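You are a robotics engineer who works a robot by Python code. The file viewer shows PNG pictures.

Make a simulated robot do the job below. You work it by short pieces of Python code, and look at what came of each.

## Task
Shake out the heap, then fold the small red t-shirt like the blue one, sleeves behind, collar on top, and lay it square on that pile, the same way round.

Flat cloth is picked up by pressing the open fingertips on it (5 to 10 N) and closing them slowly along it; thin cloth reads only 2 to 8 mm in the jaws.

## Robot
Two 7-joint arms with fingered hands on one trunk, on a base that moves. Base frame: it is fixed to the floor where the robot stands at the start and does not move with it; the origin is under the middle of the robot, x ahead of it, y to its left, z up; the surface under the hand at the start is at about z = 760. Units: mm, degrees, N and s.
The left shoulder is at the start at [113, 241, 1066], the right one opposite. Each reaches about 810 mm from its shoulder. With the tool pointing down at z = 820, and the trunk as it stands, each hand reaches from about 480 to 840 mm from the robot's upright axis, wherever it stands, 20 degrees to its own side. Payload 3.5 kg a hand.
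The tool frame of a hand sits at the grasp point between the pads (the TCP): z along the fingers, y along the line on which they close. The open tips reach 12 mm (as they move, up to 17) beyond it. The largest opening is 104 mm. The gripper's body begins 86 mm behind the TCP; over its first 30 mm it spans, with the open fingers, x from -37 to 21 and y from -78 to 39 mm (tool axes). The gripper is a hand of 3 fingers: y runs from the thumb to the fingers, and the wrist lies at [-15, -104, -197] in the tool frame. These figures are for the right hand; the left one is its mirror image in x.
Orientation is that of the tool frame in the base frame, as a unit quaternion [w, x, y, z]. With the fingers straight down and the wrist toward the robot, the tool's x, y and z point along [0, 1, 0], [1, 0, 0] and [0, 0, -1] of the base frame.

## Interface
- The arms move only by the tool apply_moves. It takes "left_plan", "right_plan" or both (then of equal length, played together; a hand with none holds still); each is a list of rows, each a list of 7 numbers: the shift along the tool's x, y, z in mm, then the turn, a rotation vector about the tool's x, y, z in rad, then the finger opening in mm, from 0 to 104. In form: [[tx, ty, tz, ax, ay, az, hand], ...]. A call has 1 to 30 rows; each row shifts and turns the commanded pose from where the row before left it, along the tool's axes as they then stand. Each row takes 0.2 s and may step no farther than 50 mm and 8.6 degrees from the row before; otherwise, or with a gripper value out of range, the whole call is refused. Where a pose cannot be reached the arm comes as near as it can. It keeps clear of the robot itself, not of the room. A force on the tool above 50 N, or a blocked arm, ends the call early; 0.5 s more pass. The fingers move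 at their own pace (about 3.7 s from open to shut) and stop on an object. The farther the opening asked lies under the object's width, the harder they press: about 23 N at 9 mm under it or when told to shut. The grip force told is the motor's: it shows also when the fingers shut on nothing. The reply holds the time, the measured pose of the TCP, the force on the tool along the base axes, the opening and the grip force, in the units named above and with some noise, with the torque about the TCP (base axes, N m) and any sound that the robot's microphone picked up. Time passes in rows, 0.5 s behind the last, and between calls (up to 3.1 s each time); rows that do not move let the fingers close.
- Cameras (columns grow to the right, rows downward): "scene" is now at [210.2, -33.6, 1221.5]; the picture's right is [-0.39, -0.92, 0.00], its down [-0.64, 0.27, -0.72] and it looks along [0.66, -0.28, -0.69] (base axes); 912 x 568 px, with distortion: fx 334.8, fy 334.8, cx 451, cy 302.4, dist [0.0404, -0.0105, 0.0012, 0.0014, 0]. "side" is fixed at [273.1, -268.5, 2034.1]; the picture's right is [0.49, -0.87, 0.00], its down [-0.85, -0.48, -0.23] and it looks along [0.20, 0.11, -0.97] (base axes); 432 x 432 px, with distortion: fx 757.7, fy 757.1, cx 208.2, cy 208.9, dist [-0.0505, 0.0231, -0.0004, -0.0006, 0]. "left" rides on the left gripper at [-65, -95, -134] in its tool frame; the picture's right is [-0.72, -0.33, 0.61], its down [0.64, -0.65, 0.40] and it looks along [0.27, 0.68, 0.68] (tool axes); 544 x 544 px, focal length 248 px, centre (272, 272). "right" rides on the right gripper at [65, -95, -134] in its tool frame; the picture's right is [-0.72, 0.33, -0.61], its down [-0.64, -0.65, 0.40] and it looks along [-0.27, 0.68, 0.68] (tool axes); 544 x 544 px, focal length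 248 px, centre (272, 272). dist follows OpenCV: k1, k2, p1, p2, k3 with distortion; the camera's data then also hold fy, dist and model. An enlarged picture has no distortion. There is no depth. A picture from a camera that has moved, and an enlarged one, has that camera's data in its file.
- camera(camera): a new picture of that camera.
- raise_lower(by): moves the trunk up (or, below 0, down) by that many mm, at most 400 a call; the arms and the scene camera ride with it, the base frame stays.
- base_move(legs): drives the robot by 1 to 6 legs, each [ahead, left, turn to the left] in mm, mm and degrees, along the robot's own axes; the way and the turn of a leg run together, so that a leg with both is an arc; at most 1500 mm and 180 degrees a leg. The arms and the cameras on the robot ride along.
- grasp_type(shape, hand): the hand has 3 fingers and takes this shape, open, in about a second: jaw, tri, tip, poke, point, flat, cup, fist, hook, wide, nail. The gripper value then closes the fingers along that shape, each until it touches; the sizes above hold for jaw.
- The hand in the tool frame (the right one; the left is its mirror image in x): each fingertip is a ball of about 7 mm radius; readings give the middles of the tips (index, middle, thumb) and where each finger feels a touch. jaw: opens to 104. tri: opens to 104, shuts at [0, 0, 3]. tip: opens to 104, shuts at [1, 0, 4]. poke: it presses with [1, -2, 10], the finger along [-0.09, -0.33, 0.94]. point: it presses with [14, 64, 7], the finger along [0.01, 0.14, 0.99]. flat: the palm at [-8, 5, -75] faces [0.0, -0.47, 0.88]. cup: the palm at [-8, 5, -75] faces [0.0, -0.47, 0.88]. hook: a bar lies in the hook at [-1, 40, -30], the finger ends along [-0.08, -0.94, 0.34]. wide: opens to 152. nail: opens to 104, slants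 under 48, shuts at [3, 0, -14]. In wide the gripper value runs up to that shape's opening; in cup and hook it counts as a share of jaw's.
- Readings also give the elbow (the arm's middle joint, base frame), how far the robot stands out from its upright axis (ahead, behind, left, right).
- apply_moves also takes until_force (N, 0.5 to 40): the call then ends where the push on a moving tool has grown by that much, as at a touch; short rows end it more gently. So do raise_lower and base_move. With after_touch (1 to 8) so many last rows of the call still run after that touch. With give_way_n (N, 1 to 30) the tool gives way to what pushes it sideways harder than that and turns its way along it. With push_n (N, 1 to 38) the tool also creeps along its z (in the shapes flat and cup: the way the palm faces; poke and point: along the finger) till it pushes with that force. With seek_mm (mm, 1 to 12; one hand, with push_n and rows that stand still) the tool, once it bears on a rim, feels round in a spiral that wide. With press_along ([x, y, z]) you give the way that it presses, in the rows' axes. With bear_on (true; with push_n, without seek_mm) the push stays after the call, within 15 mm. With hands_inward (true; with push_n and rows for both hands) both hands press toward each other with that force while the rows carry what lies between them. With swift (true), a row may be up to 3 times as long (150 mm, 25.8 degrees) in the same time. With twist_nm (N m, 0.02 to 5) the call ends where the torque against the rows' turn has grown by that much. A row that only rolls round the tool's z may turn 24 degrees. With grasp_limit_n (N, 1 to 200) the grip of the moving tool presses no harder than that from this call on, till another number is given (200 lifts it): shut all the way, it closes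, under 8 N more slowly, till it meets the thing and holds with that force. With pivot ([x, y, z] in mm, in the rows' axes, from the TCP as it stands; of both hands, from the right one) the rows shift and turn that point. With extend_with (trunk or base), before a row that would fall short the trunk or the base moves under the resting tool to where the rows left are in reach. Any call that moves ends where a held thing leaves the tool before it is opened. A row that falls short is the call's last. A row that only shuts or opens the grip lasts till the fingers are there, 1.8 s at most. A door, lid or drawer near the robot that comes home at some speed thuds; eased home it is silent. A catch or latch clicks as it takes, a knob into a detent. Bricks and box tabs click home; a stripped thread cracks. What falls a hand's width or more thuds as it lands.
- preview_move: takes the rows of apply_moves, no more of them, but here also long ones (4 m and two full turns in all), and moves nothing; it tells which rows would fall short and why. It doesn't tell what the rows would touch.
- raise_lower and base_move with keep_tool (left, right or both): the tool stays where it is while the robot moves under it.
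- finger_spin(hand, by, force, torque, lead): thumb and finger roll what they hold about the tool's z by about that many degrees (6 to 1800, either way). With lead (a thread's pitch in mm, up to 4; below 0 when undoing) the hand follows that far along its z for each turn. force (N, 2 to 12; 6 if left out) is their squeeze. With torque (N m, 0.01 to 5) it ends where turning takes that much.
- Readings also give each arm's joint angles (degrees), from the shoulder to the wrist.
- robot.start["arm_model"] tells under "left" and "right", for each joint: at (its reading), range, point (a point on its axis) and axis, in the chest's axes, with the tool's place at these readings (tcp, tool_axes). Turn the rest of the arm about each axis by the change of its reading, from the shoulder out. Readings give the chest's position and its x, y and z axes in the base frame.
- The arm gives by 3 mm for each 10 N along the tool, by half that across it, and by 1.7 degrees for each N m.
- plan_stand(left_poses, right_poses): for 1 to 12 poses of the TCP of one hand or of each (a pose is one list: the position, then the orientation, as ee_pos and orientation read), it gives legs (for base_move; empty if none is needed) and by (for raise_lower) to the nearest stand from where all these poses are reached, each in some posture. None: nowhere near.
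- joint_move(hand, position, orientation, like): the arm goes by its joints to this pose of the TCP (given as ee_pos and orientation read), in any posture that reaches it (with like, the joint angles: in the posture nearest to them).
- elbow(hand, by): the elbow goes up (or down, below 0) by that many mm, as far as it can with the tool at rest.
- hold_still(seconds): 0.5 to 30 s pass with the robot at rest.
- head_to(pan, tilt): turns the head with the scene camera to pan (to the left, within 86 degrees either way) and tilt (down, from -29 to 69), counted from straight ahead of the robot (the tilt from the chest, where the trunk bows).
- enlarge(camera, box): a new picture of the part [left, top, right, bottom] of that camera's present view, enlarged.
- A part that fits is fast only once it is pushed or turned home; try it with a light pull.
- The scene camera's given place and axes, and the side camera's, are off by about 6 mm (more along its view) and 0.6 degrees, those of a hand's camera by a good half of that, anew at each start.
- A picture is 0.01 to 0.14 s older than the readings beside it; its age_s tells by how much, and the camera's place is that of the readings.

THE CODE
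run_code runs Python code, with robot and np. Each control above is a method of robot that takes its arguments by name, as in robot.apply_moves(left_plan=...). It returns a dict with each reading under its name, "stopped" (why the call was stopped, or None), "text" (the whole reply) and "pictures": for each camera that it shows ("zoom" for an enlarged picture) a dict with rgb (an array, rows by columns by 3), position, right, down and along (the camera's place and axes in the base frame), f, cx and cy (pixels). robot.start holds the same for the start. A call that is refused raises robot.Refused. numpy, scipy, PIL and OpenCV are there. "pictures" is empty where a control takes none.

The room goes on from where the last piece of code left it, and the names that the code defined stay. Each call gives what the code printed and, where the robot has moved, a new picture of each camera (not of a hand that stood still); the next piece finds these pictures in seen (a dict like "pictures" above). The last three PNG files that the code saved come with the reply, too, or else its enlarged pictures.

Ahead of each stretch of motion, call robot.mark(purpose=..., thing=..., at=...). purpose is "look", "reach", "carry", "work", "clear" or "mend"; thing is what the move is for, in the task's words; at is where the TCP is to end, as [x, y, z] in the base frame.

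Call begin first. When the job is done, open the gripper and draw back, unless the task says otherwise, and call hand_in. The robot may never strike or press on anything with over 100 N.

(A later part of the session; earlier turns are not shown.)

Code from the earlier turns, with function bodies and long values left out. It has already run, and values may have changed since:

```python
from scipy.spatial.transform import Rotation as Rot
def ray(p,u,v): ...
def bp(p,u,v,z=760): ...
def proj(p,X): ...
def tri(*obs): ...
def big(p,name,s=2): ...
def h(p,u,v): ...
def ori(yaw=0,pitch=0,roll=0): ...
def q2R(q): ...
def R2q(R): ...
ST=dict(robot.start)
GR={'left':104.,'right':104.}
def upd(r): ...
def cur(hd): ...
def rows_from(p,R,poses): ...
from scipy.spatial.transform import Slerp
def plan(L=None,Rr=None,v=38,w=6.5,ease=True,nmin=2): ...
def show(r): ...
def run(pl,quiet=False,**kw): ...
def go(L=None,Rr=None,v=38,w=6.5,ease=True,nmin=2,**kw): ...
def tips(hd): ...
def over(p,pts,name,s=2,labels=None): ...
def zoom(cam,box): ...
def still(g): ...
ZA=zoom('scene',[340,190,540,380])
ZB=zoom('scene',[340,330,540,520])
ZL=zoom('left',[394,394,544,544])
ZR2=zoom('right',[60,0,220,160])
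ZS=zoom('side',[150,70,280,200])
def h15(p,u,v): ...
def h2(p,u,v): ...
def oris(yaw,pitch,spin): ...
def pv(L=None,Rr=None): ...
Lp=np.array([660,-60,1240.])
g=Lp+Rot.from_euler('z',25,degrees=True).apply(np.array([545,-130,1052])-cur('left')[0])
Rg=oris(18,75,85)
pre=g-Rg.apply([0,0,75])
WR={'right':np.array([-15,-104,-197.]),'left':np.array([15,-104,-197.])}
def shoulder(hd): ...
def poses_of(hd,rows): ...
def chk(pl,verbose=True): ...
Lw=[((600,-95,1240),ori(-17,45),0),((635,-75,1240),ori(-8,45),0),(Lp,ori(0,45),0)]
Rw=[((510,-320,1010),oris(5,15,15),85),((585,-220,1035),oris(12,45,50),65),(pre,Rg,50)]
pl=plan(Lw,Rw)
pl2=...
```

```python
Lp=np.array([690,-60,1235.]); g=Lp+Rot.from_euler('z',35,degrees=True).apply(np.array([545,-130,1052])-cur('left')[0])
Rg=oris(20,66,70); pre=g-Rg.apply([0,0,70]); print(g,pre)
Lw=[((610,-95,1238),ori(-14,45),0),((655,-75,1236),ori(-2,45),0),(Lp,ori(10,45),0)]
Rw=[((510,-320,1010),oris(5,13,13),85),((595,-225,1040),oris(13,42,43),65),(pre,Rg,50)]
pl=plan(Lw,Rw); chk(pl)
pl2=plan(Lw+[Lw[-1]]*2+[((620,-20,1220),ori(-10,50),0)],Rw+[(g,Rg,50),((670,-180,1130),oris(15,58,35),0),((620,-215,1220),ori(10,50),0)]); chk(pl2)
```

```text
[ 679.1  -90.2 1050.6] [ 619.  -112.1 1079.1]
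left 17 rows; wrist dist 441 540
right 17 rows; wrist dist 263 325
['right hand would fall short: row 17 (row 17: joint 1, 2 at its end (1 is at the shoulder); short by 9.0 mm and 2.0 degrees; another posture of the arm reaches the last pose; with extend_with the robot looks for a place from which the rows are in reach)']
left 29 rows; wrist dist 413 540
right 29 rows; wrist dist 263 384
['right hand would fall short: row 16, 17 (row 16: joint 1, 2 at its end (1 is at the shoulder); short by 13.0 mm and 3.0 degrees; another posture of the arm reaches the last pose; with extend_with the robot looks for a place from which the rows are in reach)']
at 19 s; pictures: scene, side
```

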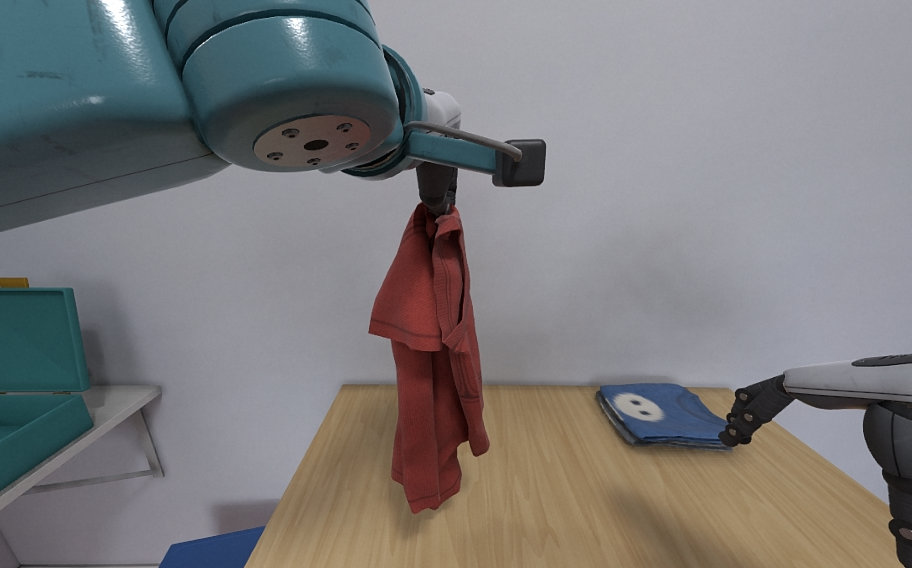

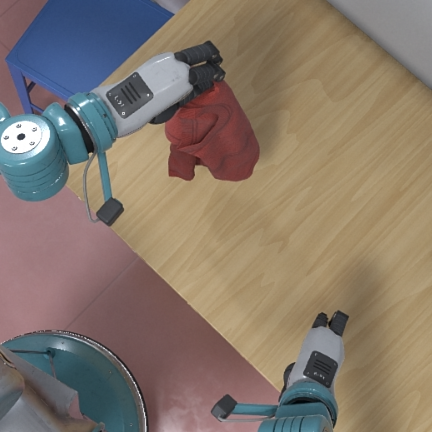

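```python
from scipy.optimize import least_squares
AM=robot.start['arm_model']
def fk(hd,q,chest=None):
    m=AM[hd]; R=np.eye(3); t=np.zeros(3); pts=[]
    for i in range(7):
        a=np.array(m['axis'][i]);p=np.array(m['point'][i])
        pts.append(R@p+t)
        Ri=Rot.from_rotvec(a/np.linalg.norm(a)*np.radians(q[i]-m['at'][i])).as_matrix()
        t=t+R@(p-Ri@p); R=R@Ri
    c,A=(np.array(ST['chest position']),np.array(ST['chest axes']).T) if chest is None else chest
    return c+A@(R@np.array(m['tcp'])+t),Rot.from_matrix(A@R@np.array(m['tool_axes']).T),[c+A@p for p in pts]
def ik(hd,p,R,q0,chest=None,wm=0.02):
    lo,hi=np.array(AM[hd]['range']).T; mid=(lo+hi)/2; hw=(hi-lo)/2
    def f(q):
        a,B,_=fk(hd,q,chest)
        return np.r_[a-p,np.degrees((B.inv()*R).as_rotvec())*3,wm*100*((q-mid)/hw)**3]
    s=least_squares(f,np.clip(q0,lo+1,hi-1),bounds=(lo,hi))
    return s.x,np.linalg.norm(s.fun[:6])
print(fk('left',ST['left_joint angles'])[0],ST['left_ee_pos'])
def sols(hd,p,R,n=12,chest=None):
    rng=np.random.default_rng(0); lo,hi=np.array(AM[hd]['range']).T; o=[]
    for i in range(n):
        q,e=ik(hd,np.array(p,float),R,np.array(ST[hd+'_joint angles']) if i==0 else rng.uniform(lo,hi)*.7,chest)
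        if e<1 and not any(np.abs(q-x).max()<10 for x in o): o.append(q); print(np.round(q),'elbow',fk(hd,q,chest)[2][3])
    return o
o=sols('right',pre,Rg); print(); o=sols('right',g,Rg);print(); o=sols('right',(620,-215,1220),ori(10,50))
q=np.array(ST['right_joint angles'])
for p,R in poses_of('right',pl2['right'])[::2]:
    q,e=ik('right',p,R,q); print(np.round(q),round(e,1),fk('right',q)[2][3])
```

```text
[ 571.1 -111.8 1236.7] [571.3, -111.5, 1236.4]
[ 57.  -6. -28. 124. 144.  94. -99.] elbow [ 332.7 -194.7  861.5]
[ 139.   26. -116.  124. -146.   96.   -5.] elbow [ 353.3 -350.5 1214.1]
[ 60.  -1. -31. 124. -33. -97.  86.] elbow [ 343.2 -217.7  869.3]
[ 153.   18. -131.  124.   41.  -86. -172.] elbow [ 323.  -310.9 1272.5]

[ 64.   2. -36. 109. -29. -89.  99.] elbow [ 355.6 -235.6  883.5]
[ 59.  -4. -30. 109. 145.  84. -88.] elbow [ 340.5 -202.8  868.4]
[ 133.   20. -119.  109. -151.   89.   -5.] elbow [ 378.1 -317.6 1190.8]
[ 146.   11. -134.  109.   39.  -80. -172.] elbow [ 354.5 -275.7 1245.4]

[-18. 124.  62. 116.  47. -45.  77.] elbow [ 228.3 -476.5 1216.7]
[ 124.   58.  -70.  116. -134.   61. -122.] elbow [ 285.3 -480.7 1132.9]
[111.  54. -54. 116.  44. -68.  51.] elbow [ 307.5 -470.2 1101.7]
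[ -17.  124.   61.  116. -133.   45. -102.] elbow [ 226.3 -475.4 1219.8]
[ -9.  84.  68. 138.  91. -96.  43.] 0.0 [ 120.4 -543.2 1054.4]
[ 32. 107.   6. 135.  84. -65.  56.] 0.0 [ 114.3 -528.2 1160.5]
[  1. 110.  32. 133.  69. -63.  73.] 0.0 [ 166.7 -518.6 1173. ]
[-13. 115.  41. 133.  54. -63.  96.] 0.0 [ 202.4 -504.9 1183.6]
[-25. 122.  51. 133.  42. -71. 118.] 0.0 [ 244.1 -483.3 1190.8]
[-35. 130.  59. 132.  34. -82. 135.] 0.0 [ 287.4 -454.5 1190.7]
[-42. 138.  68. 130.  32. -91. 149.] 0.1 [ 323.6 -421.6 1187. ]
[ -49.  147.   75.  126.   29. -100.  160.] 0.1 [ 358.5 -381.5 1173.9]
[-66. 147.  86. 117.  15. -93. 154.] 19.7 [ 379.  -380.7 1104.7]
[-66. 147.  85. 114.  12. -89. 146.] 13.6 [ 379.1 -380.8 1104.1]
[-49. 143.  70. 116.  18. -83. 142.] 0.0 [ 350.5 -398.9 1167.6]
[-40. 135.  66. 118.  19. -72. 128.] 0.0 [ 312.4 -433.2 1188. ]
[-32. 130.  64. 118.  25. -59. 113.] 0.0 [ 277.6 -455.6 1201.5]
[-23. 125.  62. 117.  37. -49.  92.] 0.0 [ 244.2 -471.4 1211.5]
[-18. 124.  62. 116.  47. -45.  77.] 0.0 [ 228.3 -476.5 1216.7]
at 19 s; pictures: none, as the robot has not moved
```

```python
Lp=np.array([670,-80,1235.]); g=Lp+Rot.from_euler('z',35,degrees=True).apply(np.array([545,-130,1052])-cur('left')[0])
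Rg=oris(22,76,78); pre=g-Rg.apply([0,0,80]); print(g,pre)
q1,e=ik('right',pre,Rg,[65,10,-40,120,-25,-95,95]); print(q1,e)
q0=np.array(ST['right_joint angles'])
for t in np.linspace(0,1,9):
    p,R,P=fk('right',q0+(q1-q0)*t); print(p,R.apply([0,0,1]).round(2).tolist(),'elbow',P[3])
chk(plan([((620,-95,1238),ori(-8,45),0),(Lp,ori(10,45),0)]))
```

```text
[ 659.1 -110.2 1050.6] [ 587.1 -139.3 1070. ]
[ 49.6   0.7 -28.9 134.5 -35.  -92.2  94. ] 0.027976333396793174
[ 371.1 -369.7 1024.5] [0.0, -0.0, -1.0] elbow [ 136.  -540.5 1029.2]
[ 416.  -381.9  998.7] [0.11, 0.12, -0.99] elbow [ 148.9 -528.4  978. ]
[ 459.3 -382.7  973.1] [0.23, 0.21, -0.95] elbow [ 167.4 -506.7  931.2]
[ 500.5 -369.5  952.5] [0.35, 0.27, -0.9] elbow [ 190.4 -475.9  890.8]
[ 538.3 -342.   942.1] [0.47, 0.31, -0.83] elbow [ 216.  -436.9  858.8]
[ 570.2 -301.4  946.7] [0.59, 0.33, -0.74] elbow [ 242.5 -391.1  836.4]
[ 592.3 -250.8  969.4] [0.71, 0.35, -0.61] elbow [ 267.6 -340.2  824.4]
[ 599.7 -194.9 1011.2] [0.82, 0.36, -0.45] elbow [ 289.1 -285.9  822.8]
[ 587.1 -139.3 1069.9] [0.9, 0.36, -0.24] elbow [ 305.1 -230.4  831. ]
left 8 rows; wrist dist 443 539
['every row is in reach']
at 19 s; pictures: scene, side
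```

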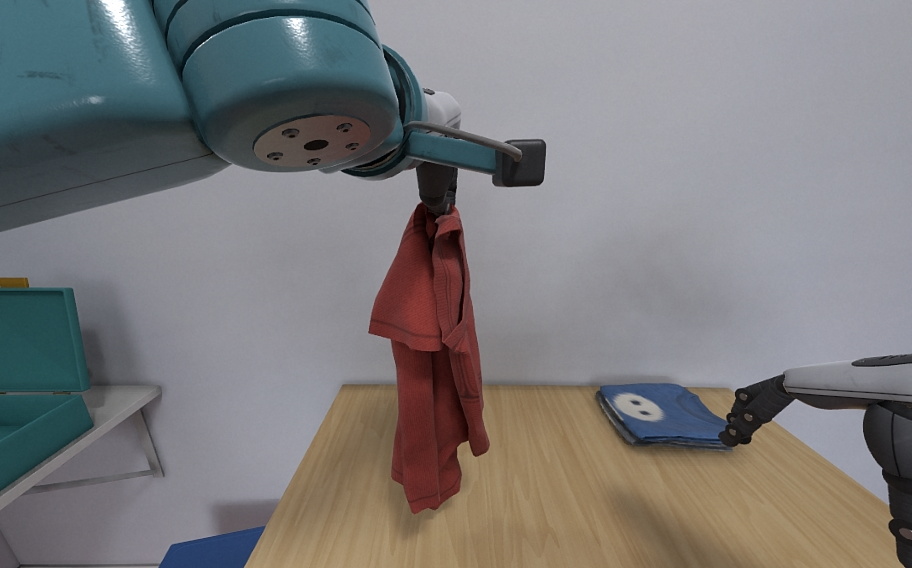

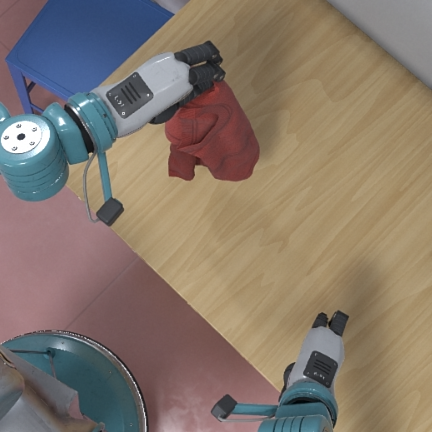

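```python
def ik_el(hd,p,R,q0,ez,chest=None):
    lo,hi=np.array(AM[hd]['range']).T
    def f(q):
        a,B,P=fk(hd,q,chest); return np.r_[a-p,np.degrees((B.inv()*R).as_rotvec())*3,0.3*(P[3][2]-ez)]
    s=least_squares(f,np.clip(q0,lo+1,hi-1),bounds=(lo,hi)); return s.x,np.linalg.norm(s.fun)
Lp=np.array([680,-80,1240.]); g=Lp+Rot.from_euler('z',35,degrees=True).apply(np.array([545,-130,1052])-cur('left')[0])
Rg=oris(22,72,75); pre=g-Rg.apply([0,0,80]); print(g,pre)
for ez in (880,910,940): print(ik_el('right',pre,Rg,q1,ez))
q1,e=ik_el('right',pre,Rg,q1,915)
for t in np.linspace(0,1,7):
    p,R,P=fk('right',q0+(q1-q0)*t); print(p,'elbow',P[3])
assert e<1
robot.mark(purpose='carry',thing='red t-shirt: turn its other shoulder to the right hand',at=Lp.tolist())
r=go(L=[((625,-95,1238),ori(-8,45),0),(Lp,ori(10,45),0)],v=22,w=5,quiet=True)
robot.mark(purpose='reach',thing='red t-shirt, other shoulder',at=g.tolist())
r=upd(robot.joint_move(hand='right',position=pre.tolist(),orientation=R2q(Rg),like=q1.tolist())); show(r)
```

```text
[ 669.1 -110.2 1055.6] [ 598.5 -138.7 1080.3]
(array([  62.3,   13.1,  -36.4,  131.8,  -23.6, -102.3,  102.8]), np.float64(2.465360024134533e-13))
(array([  68.6,   20.4,  -43.4,  131.8,  -17.5, -105.9,  112.6]), np.float64(3.9802118201938536e-12))
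(array([  74.9,   25.8,  -50.2,  131.8,  -11.9, -108. ,  121.2]), np.float64(4.0436085483944016e-13))
[ 371.1 -369.7 1024.5] elbow [ 136.  -540.5 1029.2]
[ 422.8 -381.8  996.9] elbow [ 157.6 -527.9  980.3]
[ 476.2 -373.6  973.9] elbow [ 191.2 -504.9  939.6]
[ 528.7 -342.7  965.2] elbow [ 233.1 -472.3  911.3]
[ 573.8 -290.5  978.9] elbow [ 278.6 -431.2  897.6]
[ 601.2 -220.6 1018.5] elbow [ 322.5 -383.6  899.3]
[ 598.5 -138.7 1080.3] elbow [ 360.1 -331.7  915. ]
t 25.5 stopped=None
 left p=[679.7, -80.3, 1240.5] F=[-0.2, 1.6, -0.3] w=5.9 gf=22.4 J=[138, -14, -89, 52, 40, -82, 75] el=[351.0, 140.0, 1224.0]
 right p=[598.6, -139.0, 1080.2] F=[2.0, 1.5, 1.3] w=103.8 gf=0.0 J=[120, 38, -98, 132, 18, -106, 166] el=[361.0, -402.0, 1129.0]
at 26 s; pictures: scene, right, left, side
```

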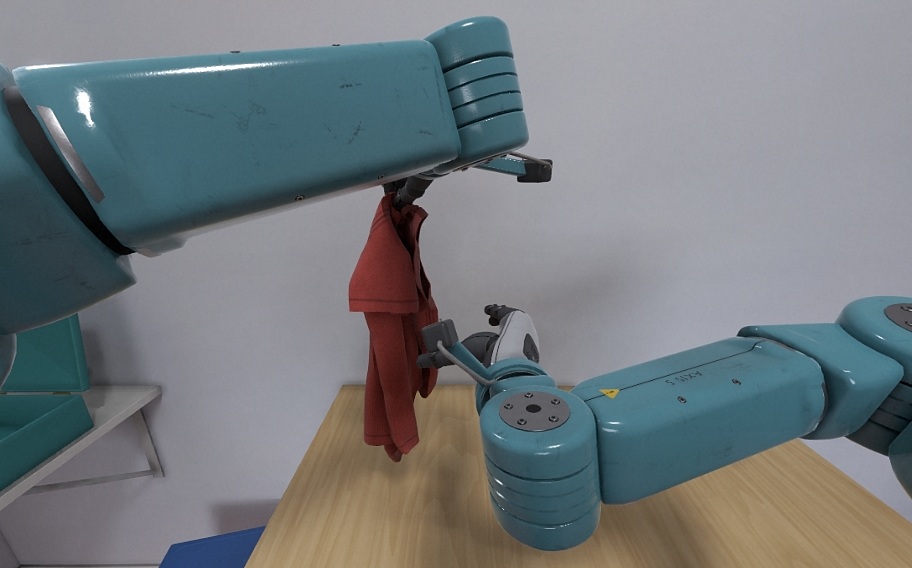

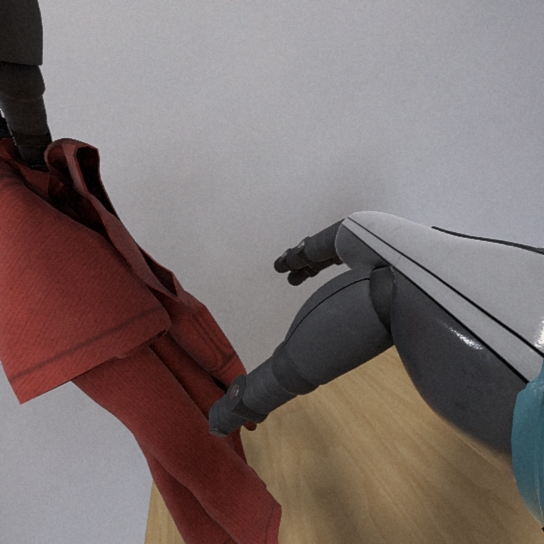

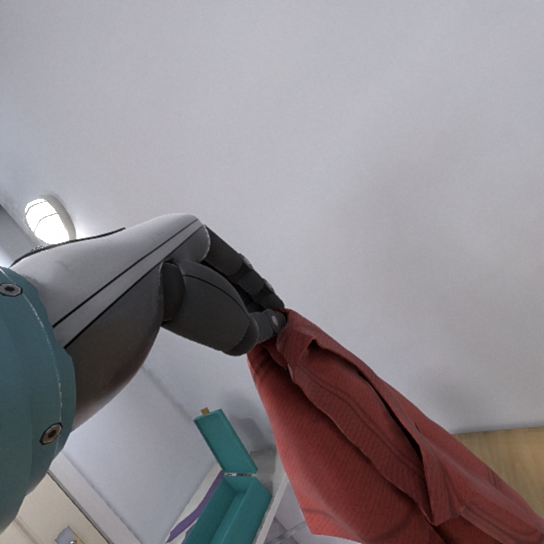

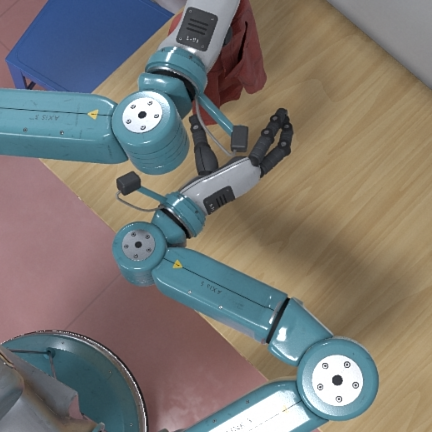

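```python
ZR=zoom('right',[130,240,280,390]); 
ZL=zoom('left',[394,394,544,544]); 
ZA=zoom('scene',[380,270,470,380]); 
over(ZR,[g],'a.png',1.5);over(ZL,[g],'b.png',1.5);over(ZA,[g],'c.png',1.5)
```

```text
at 26 s; pictures: a.png, b.png, c.png
```

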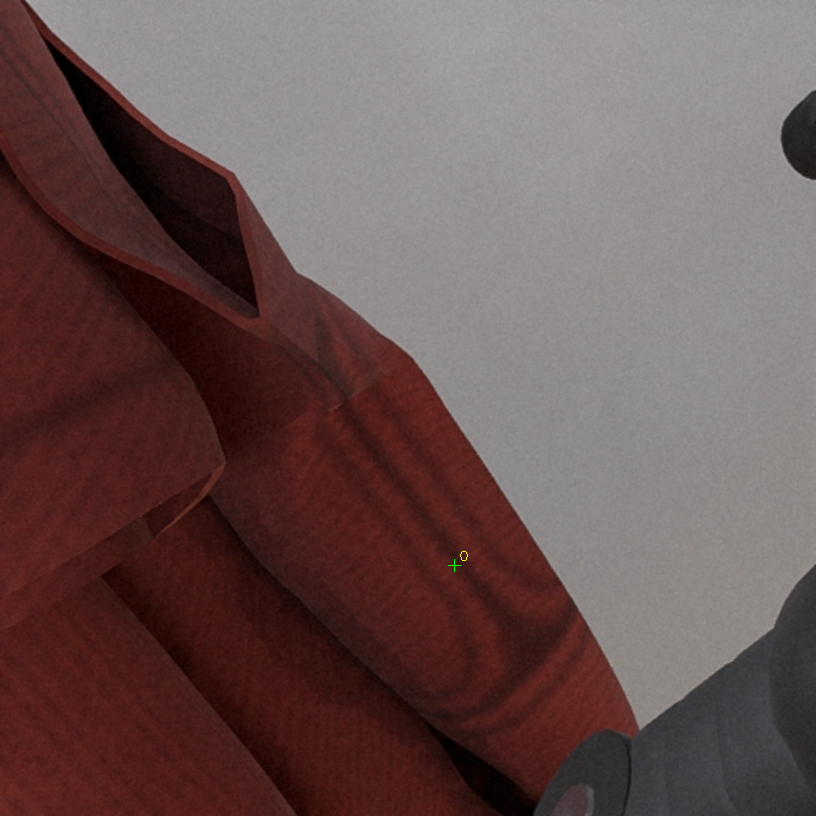

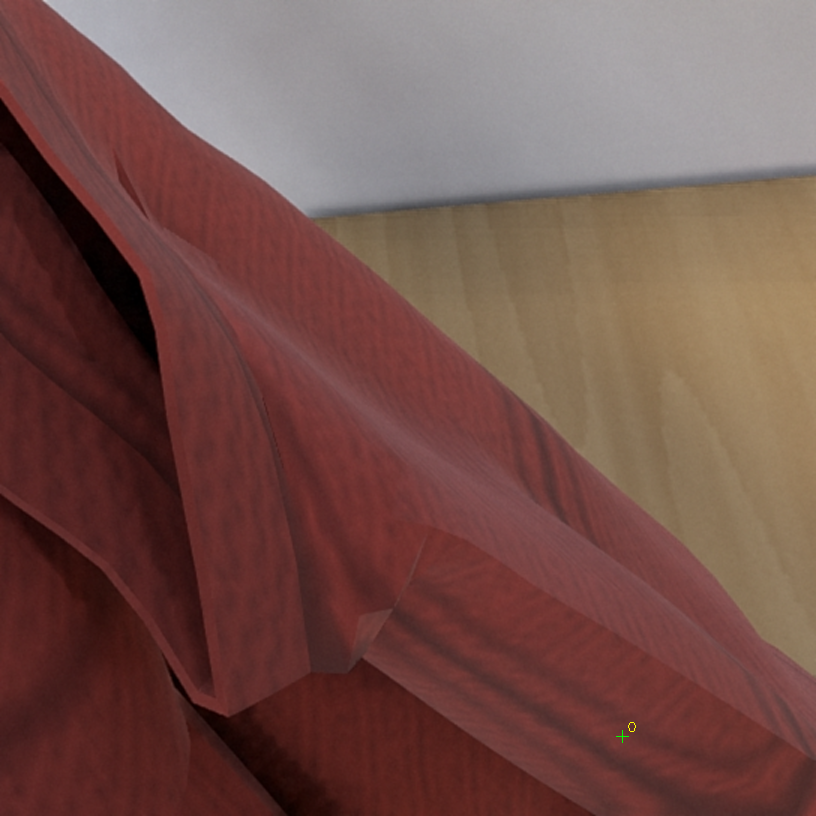

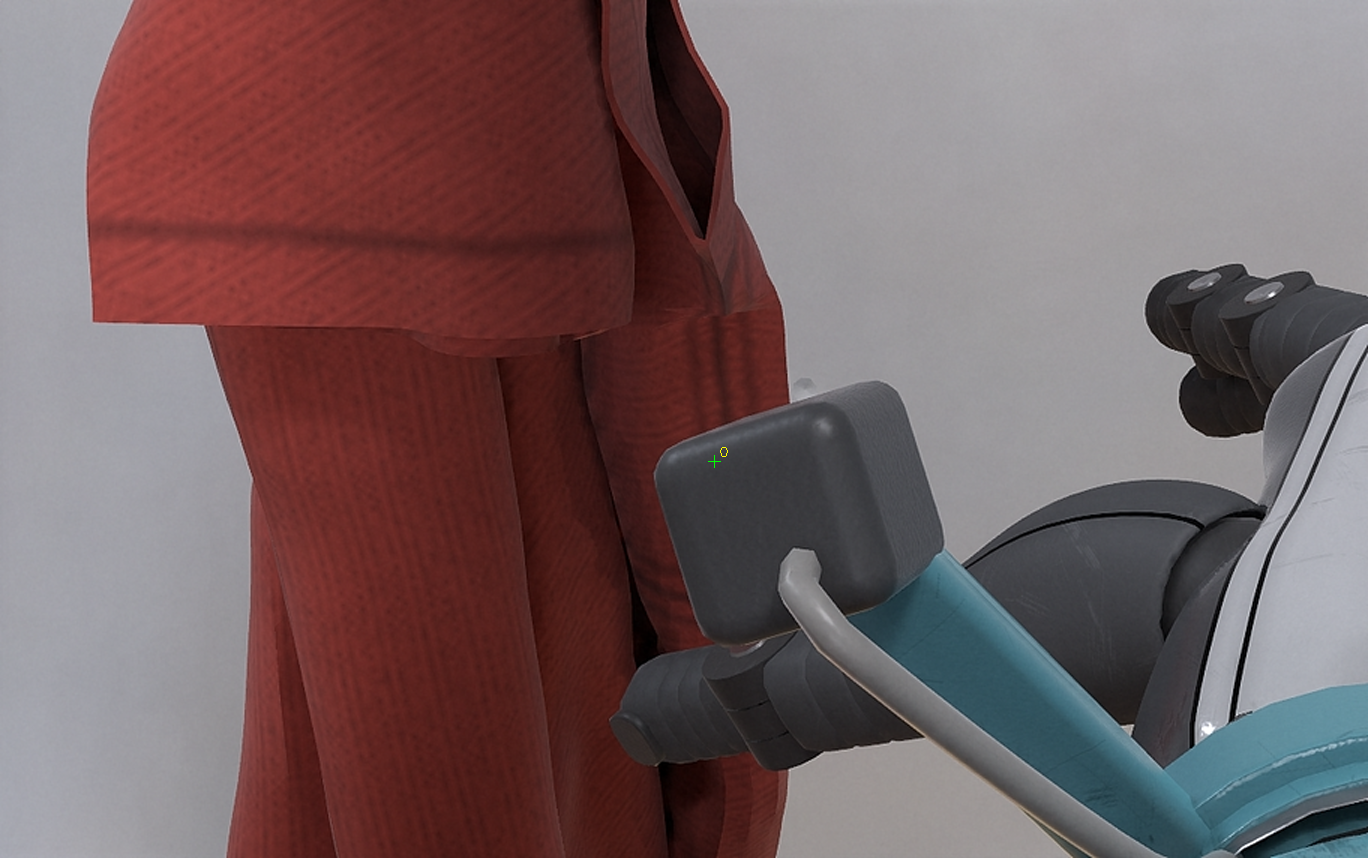

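```python
print('collar',tri(h15(ZR,258,320),h15(ZL,228,714),h15(ZA,703,243)))
print('seam top',tri(h15(ZR,345,403),h15(ZL,395,605),h15(ZA,722,313)))
print('right corner',tri(h15(ZR,410,355),h15(ZL,432,527),h15(ZA,778,302)))
print('junction',tri(h15(ZR,532,655),h15(ZL,790,812)))
print('arm right',tri(h15(ZR,578,607),h15(ZL,812,755)))
print('arm left',tri(h15(ZR,440,728),h15(ZA,640,595)))
print('left sleeve edge',tri(h15(ZR,224,462),h15(ZA,632,320)))
for k in ('left','right'): print(seen[k]['position'])
```

```text
collar (array([ 632.5,  -99.7, 1116.2]), [1.0, 3.1, 3.9])
seam top (array([ 656.1, -107.4, 1093.1]), [1.3, 2.0, 3.3])
right corner (array([ 658.9, -117.5, 1094.4]), [1.3, 5.5, 4.6])
junction (array([ 678.7, -115.4, 1027.4]), [0.1, 0.1])
arm right (array([ 678.8, -124.1, 1031.5]), [3.0, 3.0])
arm left (array([ 680. ,  -96.3, 1025.1]), [1.3, 1.3])
left sleeve edge (array([ 608.8,  -86.3, 1110. ]), [0.5, 0.5])
[ 530.9 -171.3 1266.7]
[ 450.8  -81.4 1157.2]
at 26 s; pictures: none, as the robot has not moved
```

```python
g=np.array([685,-109,1050.]); Rg2=oris(20,72,72)
GR['right']=52
pl=plan(Rr=[(cur('right')[0]*.75+g*.25+[0,-2,0],Rg,52),(g,Rg2,52)],v=10); 
d=robot.preview_move(right_plan=pl['right'])['text']; print(d.split('\n')[0],len(pl['right']))
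assert 'every row' in d
r=run(pl)
ZR=zoom('right',[190,230,340,380]); big(ZR,'a.png',1.5)
```

```text
every row is in reach 12
t 28.6 stopped=None
 left p=[679.9, -80.4, 1240.2] F=[0.2, 1.7, 0.6] w=5.9 gf=23.3 J=[139, -14, -89, 52, 40, -82, 75] el=[351.0, 140.0, 1223.0]
 right p=[684.8, -108.1, 1050.0] F=[1.7, 1.8, 1.5] w=51.1 gf=0.1 J=[104, 28, -89, 110, 4, -96, 155] el=[392.0, -359.0, 1062.0]
   ["right joints allow a turn about the tool's z of: [70.0, -170.0]"]
at 29 s; pictures: scene, right, side, a.png
```

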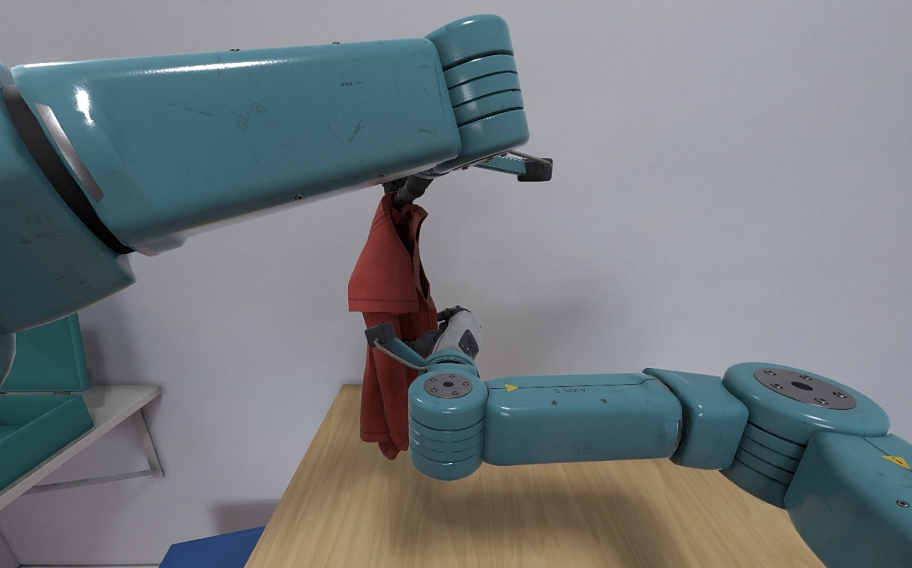

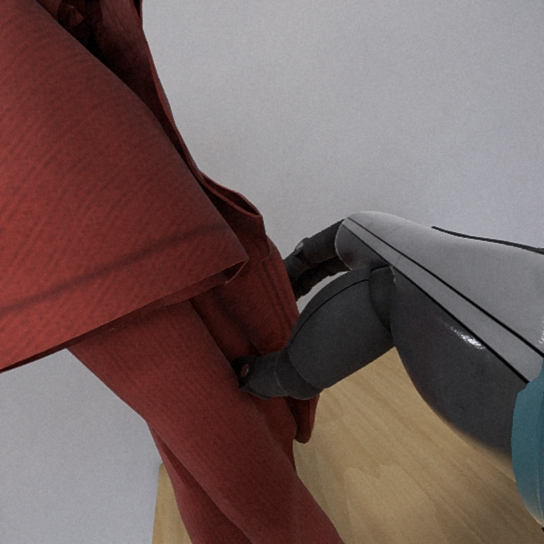

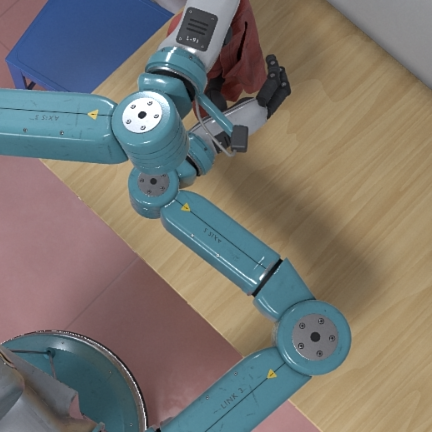

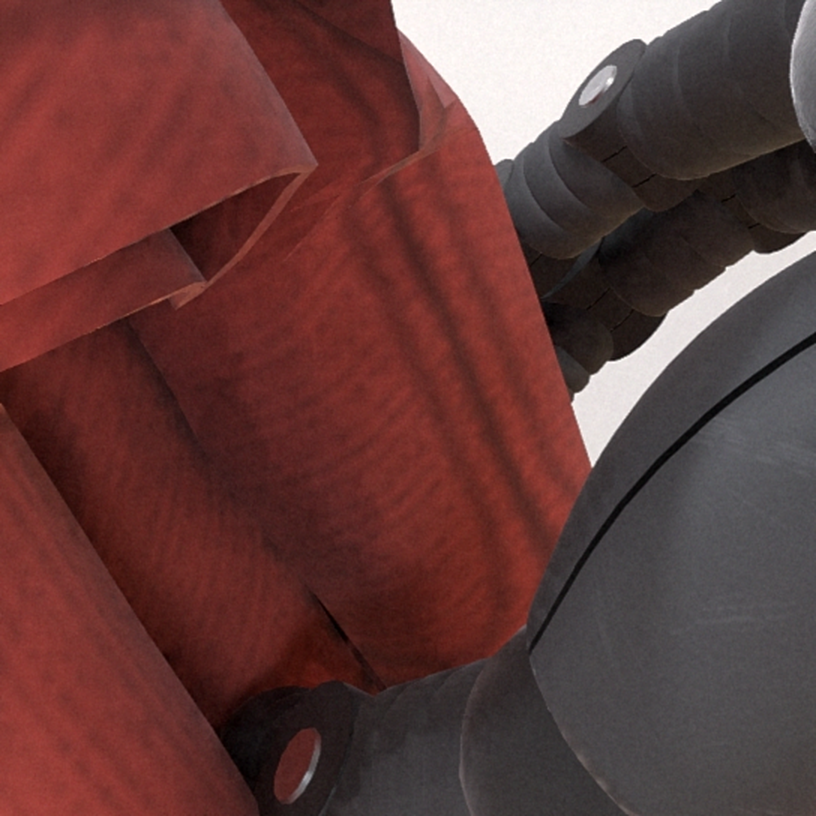

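```python
r=run({'right':[still(0)]*3})
ZR=zoom('right',[190,230,340,380]); big(ZR,'a.png',1.5)
```

```text
t 32.4 stopped=None
 left p=[679.9, -80.3, 1240.2] F=[0.2, 1.7, 0.4] w=5.9 gf=22.9 J=[139, -14, -89, 52, 40, -82, 75] el=[351.0, 140.0, 1223.0]
 right p=[684.7, -108.3, 1050.1] F=[1.9, 1.6, 1.3] w=0.0 gf=23.0 J=[104, 28, -89, 110, 4, -96, 155] el=[392.0, -359.0, 1062.0]
   ["right joints allow a turn about the tool's z of: [70.0, -170.0]"]
at 33 s; pictures: scene, right, side, a.png
```

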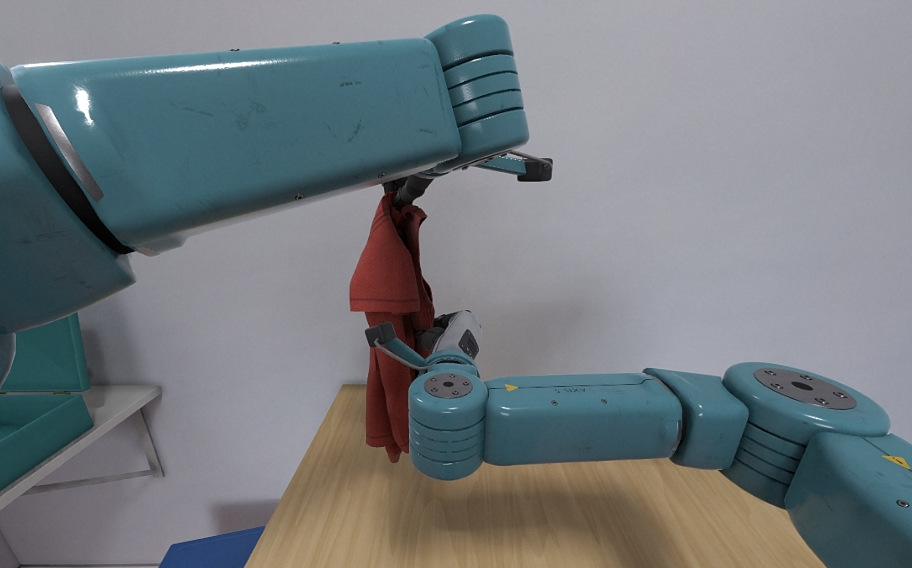

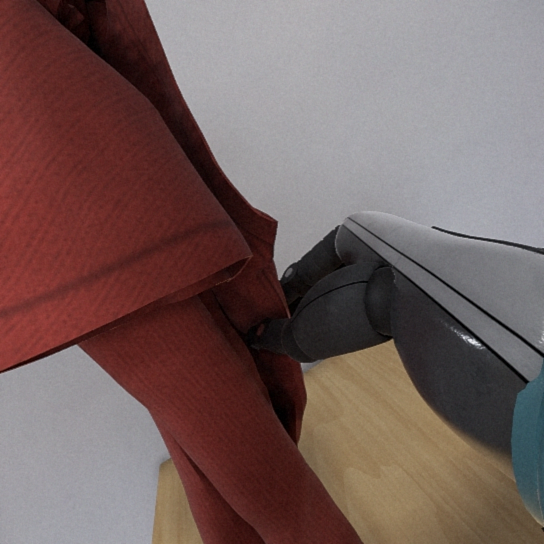

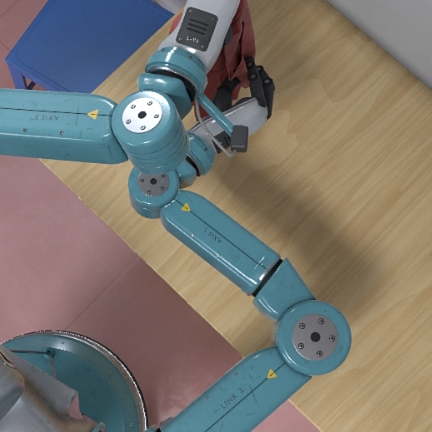

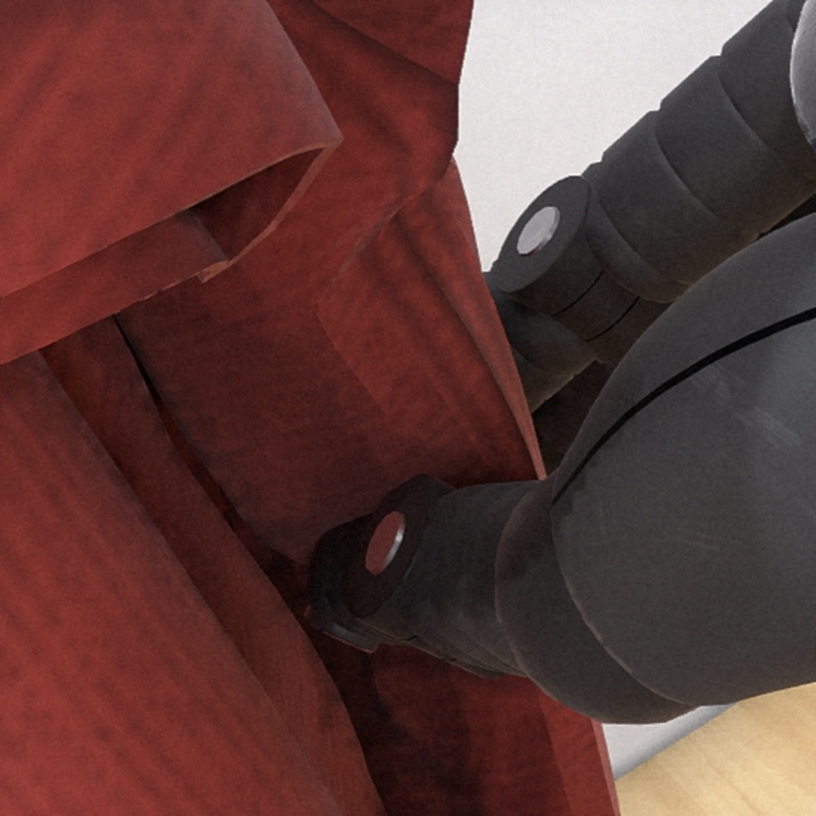

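```python
pL,RL=cur('left');pR,RR=cur('right')
m0=(pL+pR)/2; m1=np.array([600,0,1215.]); d0=(pL-pR); n0=np.linalg.norm(d0); print(n0)
a0=np.arctan2(d0[2],d0[1])
Lw=[];Rw=[]
for t in (.25,.5,.75,1):
    a=a0*(1-t); dd=np.array([d0[0]*(1-t),np.cos(a)*(n0-14*np.sin(np.pi*t)-6*t),np.sin(a)*(n0-14*np.sin(np.pi*t)-6*t)])
    m=m0+(m1-m0)*np.array([t**1.5,t,t])
    Lw.append((m+dd/2,Slerp([0,1],Rot.concatenate([RL,ori(-14,50)]))(min(1,t*1.2)),0))
    Rw.append((m-dd/2,Slerp([0,1],Rot.concatenate([RR,ori(14,50)]))(t),0))
print([ (a[0],b[0]) for a,b in zip(Lw,Rw)])
pl=plan(Lw,Rw,v=25,w=5.5)
d=robot.preview_move(left_plan=pl['left'],right_plan=pl['right'])['text']; print(d.split('\n')[0],len(pl['right']))
assert 'every row' in d
robot.mark(purpose='work',thing='red t-shirt: spread it by both shoulders',at=[600,-93,1215])
r=run(pl)
```

```text
192.2109518211698
[(array([ 670.2,  -27.2, 1241.8]), array([ 673.8, -114.3, 1083.4])), (array([ 652. ,   19.2, 1237.3]), array([ 654.4, -113.5, 1122.8])), (array([ 628.2,   59.8, 1228.5]), array([ 629.4, -106.9, 1166.5])), (array([ 600. ,   93.1, 1215. ]), array([ 600. ,  -93.1, 1215. ]))]
every row is in reach 16
t 36.2 stopped=None
 left p=[599.9, 93.1, 1215.8] F=[0.2, 0.3, -0.7] w=5.9 gf=22.7 J=[134, 42, -83, 117, 41, -68, 75] el=[324.0, 421.0, 1189.0]
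 right p=[599.9, -93.4, 1215.0] F=[1.9, 1.5, 0.5] w=0.0 gf=23.4 J=[142, 42, -93, 118, 42, -63, 81] el=[306.0, -423.0, 1212.0]
   ["left joints allow a turn about the tool's z of: [210.0, -120.0]", "right joints allow a turn about the tool's z of: [120.0, -40.0]"]
at 36 s; pictures: scene, right, left, side
```

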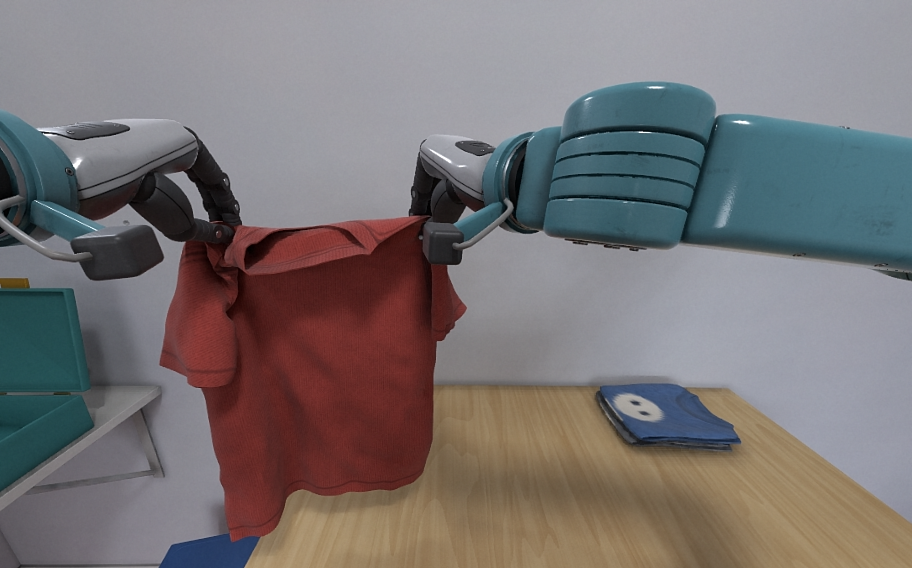

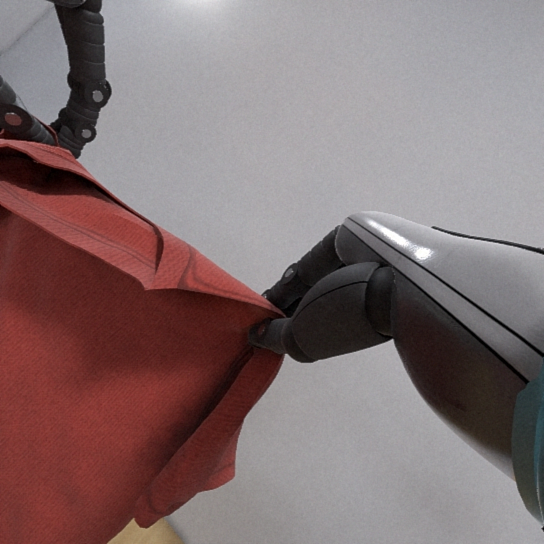

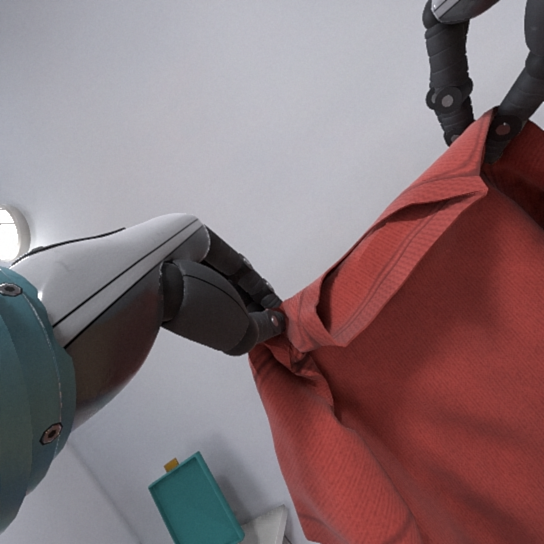

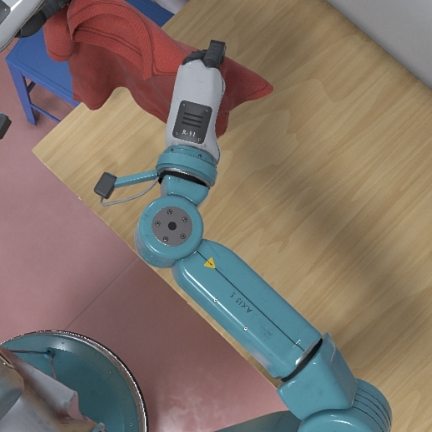

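```python
def base_rows(hd,deltas,g=None):
    p,R=cur(hd); return [[*map(float,R.inv().apply(d)),0,0,0,float(GR[hd] if g is None else g)] for d in deltas]
D=[(20,0,45),(-45,0,-80),(45,0,80),(-45,0,-80),(45,0,80),(-45,0,-80),(25,0,35),(0,0,0)]
robot.mark(purpose='work',thing='red t-shirt: shake it out',at=[600,0,1215])
r=run({k:base_rows(k,D) for k in('left','right')},swift=True)
robot.mark(purpose='carry',thing='red t-shirt: bring it square over the table',at=[570,-175,1215])
r=upd(robot.base_move(legs=[[0,-20,-15]])); show(r); print(r['robot x, y, heading'])
```

```text
t 38.7 stopped=None
 left p=[599.7, 92.5, 1216.6] F=[-0.4, 0.5, -0.7] w=5.9 gf=22.7 J=[135, 42, -84, 117, 42, -68, 75] el=[322.0, 420.0, 1192.0]
 right p=[600.2, -93.4, 1215.1] F=[1.9, 1.4, 0.5] w=0.0 gf=22.8 J=[143, 42, -93, 118, 42, -63, 81] el=[305.0, -423.0, 1214.0]
   ["left joints allow a turn about the tool's z of: [210.0, -120.0]", "right joints allow a turn about the tool's z of: [120.0, -40.0]"]
t 40.4 stopped=None
 left p=[600.6, -87.4, 1215.9] F=[-0.3, 0.8, 0.1] w=5.9 gf=23.1 J=[135, 42, -84, 118, 41, -68, 76] el=[419.0, 302.0, 1190.0]
 right p=[551.9, -267.2, 1214.8] F=[2.0, 0.7, 0.8] w=0.0 gf=23.1 J=[143, 42, -94, 118, 42, -63, 81] el=[180.0, -508.0, 1214.0]
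[-3.1, -18.3, -15.1]
at 41 s; pictures: scene, right, left, side
```

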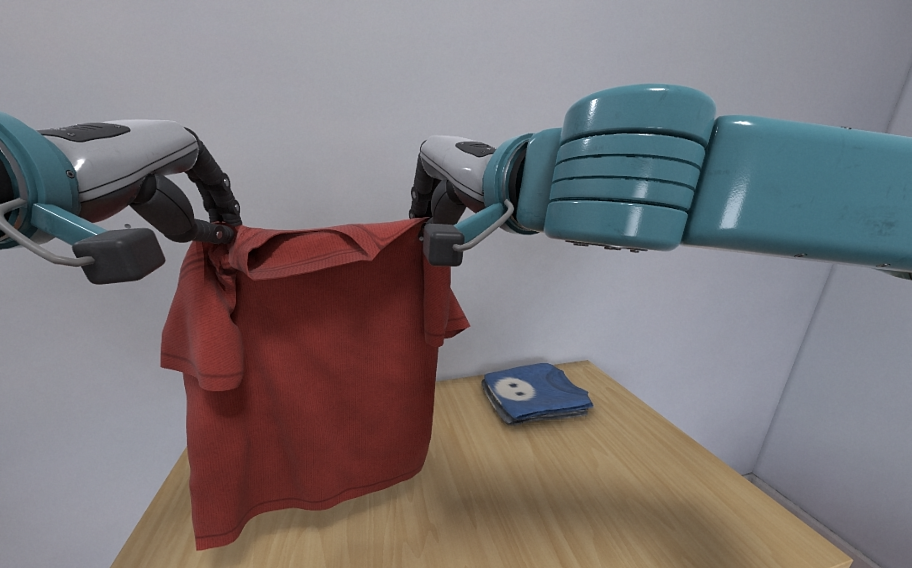

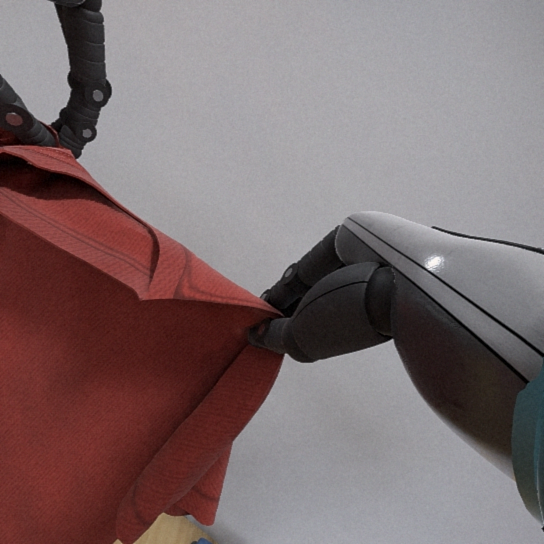

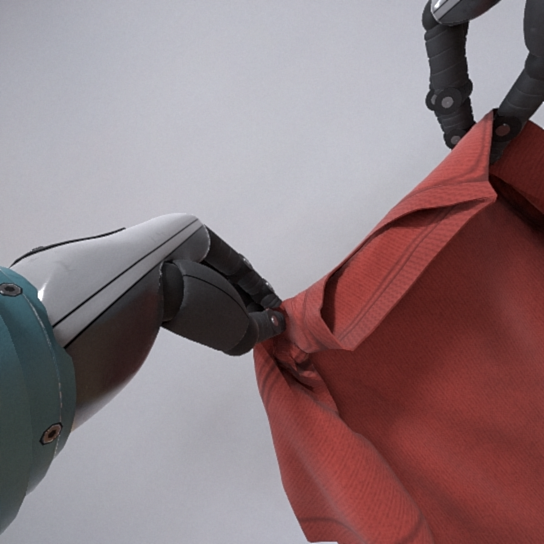

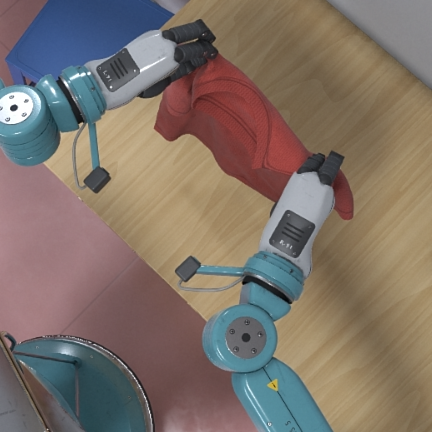

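```python
TH=-15.0; RT=Rot.from_euler('z',TH,degrees=True)
def W(d,l,z): return RT.apply([d,l,z])
def Tb(p): return RT.inv().apply(p)
def O(yaw=0,pitch=0,roll=0): return RT*ori(yaw,pitch,roll)
print(Tb(cur('left')[0]),Tb(cur('right')[0]))
lc=-22;hs=93
path=[(500,1185,28),(425,1135,14),(440,1085,14),(555,1000,16),(665,905,18),(755,825,18),(800,784,16)]
Lw=[(W(d,lc+hs,z),O(-11,p),0) for d,z,p in path]; Rw=[(W(d,lc-hs,z),O(11,p),0) for d,z,p in path]
pl=plan(Lw,Rw,v=28); print(len(pl['left']))
d=robot.preview_move(left_plan=pl['left'],right_plan=pl['right'])['text']; print(d.split('\n')[:2])
```

```text
[ 602.8   71.  1215.9] [ 602.3 -115.3 1214.8]
28
['every row is in reach', 'left fingertips at the last pose, as now bent (base frame): [[799.0, -144.0, 784.0], [805.0, -132.0, 784.0], [789.0, -135.0, 783.0]]']
at 44 s; pictures: scene, side
```

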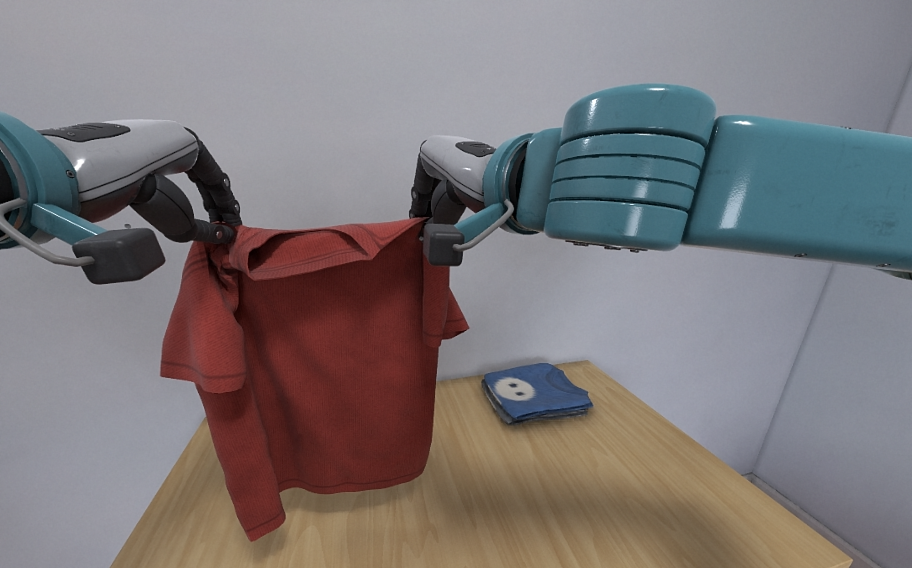

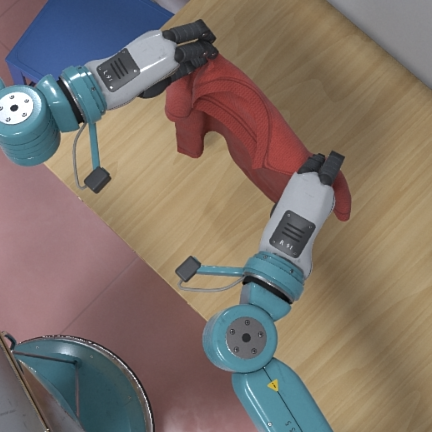

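```python
Lw=[(W(510,lc+hs,1190),O(-24,30),0),(W(440,lc+hs,1160),O(-34,16),0)]
Rw=[(W(510,lc-hs,1190),O(-2,30),0),(W(440,lc-hs,1160),O(-12,16),0)]
pl=plan(Lw,Rw,v=20,w=4); print(len(pl['left']))
d=robot.preview_move(left_plan=pl['left'],right_plan=pl['right'])['text']; print(d.split('\n')[:1])
assert 'every row' in d
robot.mark(purpose='carry',thing='red t-shirt: lay it face down on the table',at=W(800,lc,784).tolist())
r=run(pl)
r=upd(robot.head_to(pan=0,tilt=45))
```

```text
13
['every row is in reach']
t 48.4 stopped=None
 left p=[443.0, -45.1, 1160.0] F=[0.1, -0.8, -0.8] w=5.9 gf=23.3 J=[142, 48, -74, 123, 96, -76, 51] el=[390.0, 335.0, 1208.0]
 right p=[395.2, -224.5, 1159.4] F=[1.0, 0.5, -0.2] w=0.0 gf=23.4 J=[157, 28, -86, 118, 92, -103, 98] el=[177.0, -436.0, 1291.0]
   ["left joints allow a turn about the tool's z of: [180.0, -150.0]", "right joints allow a turn about the tool's z of: [60.0, -190.0]"]
at 50 s; pictures: scene, right, left, side
```

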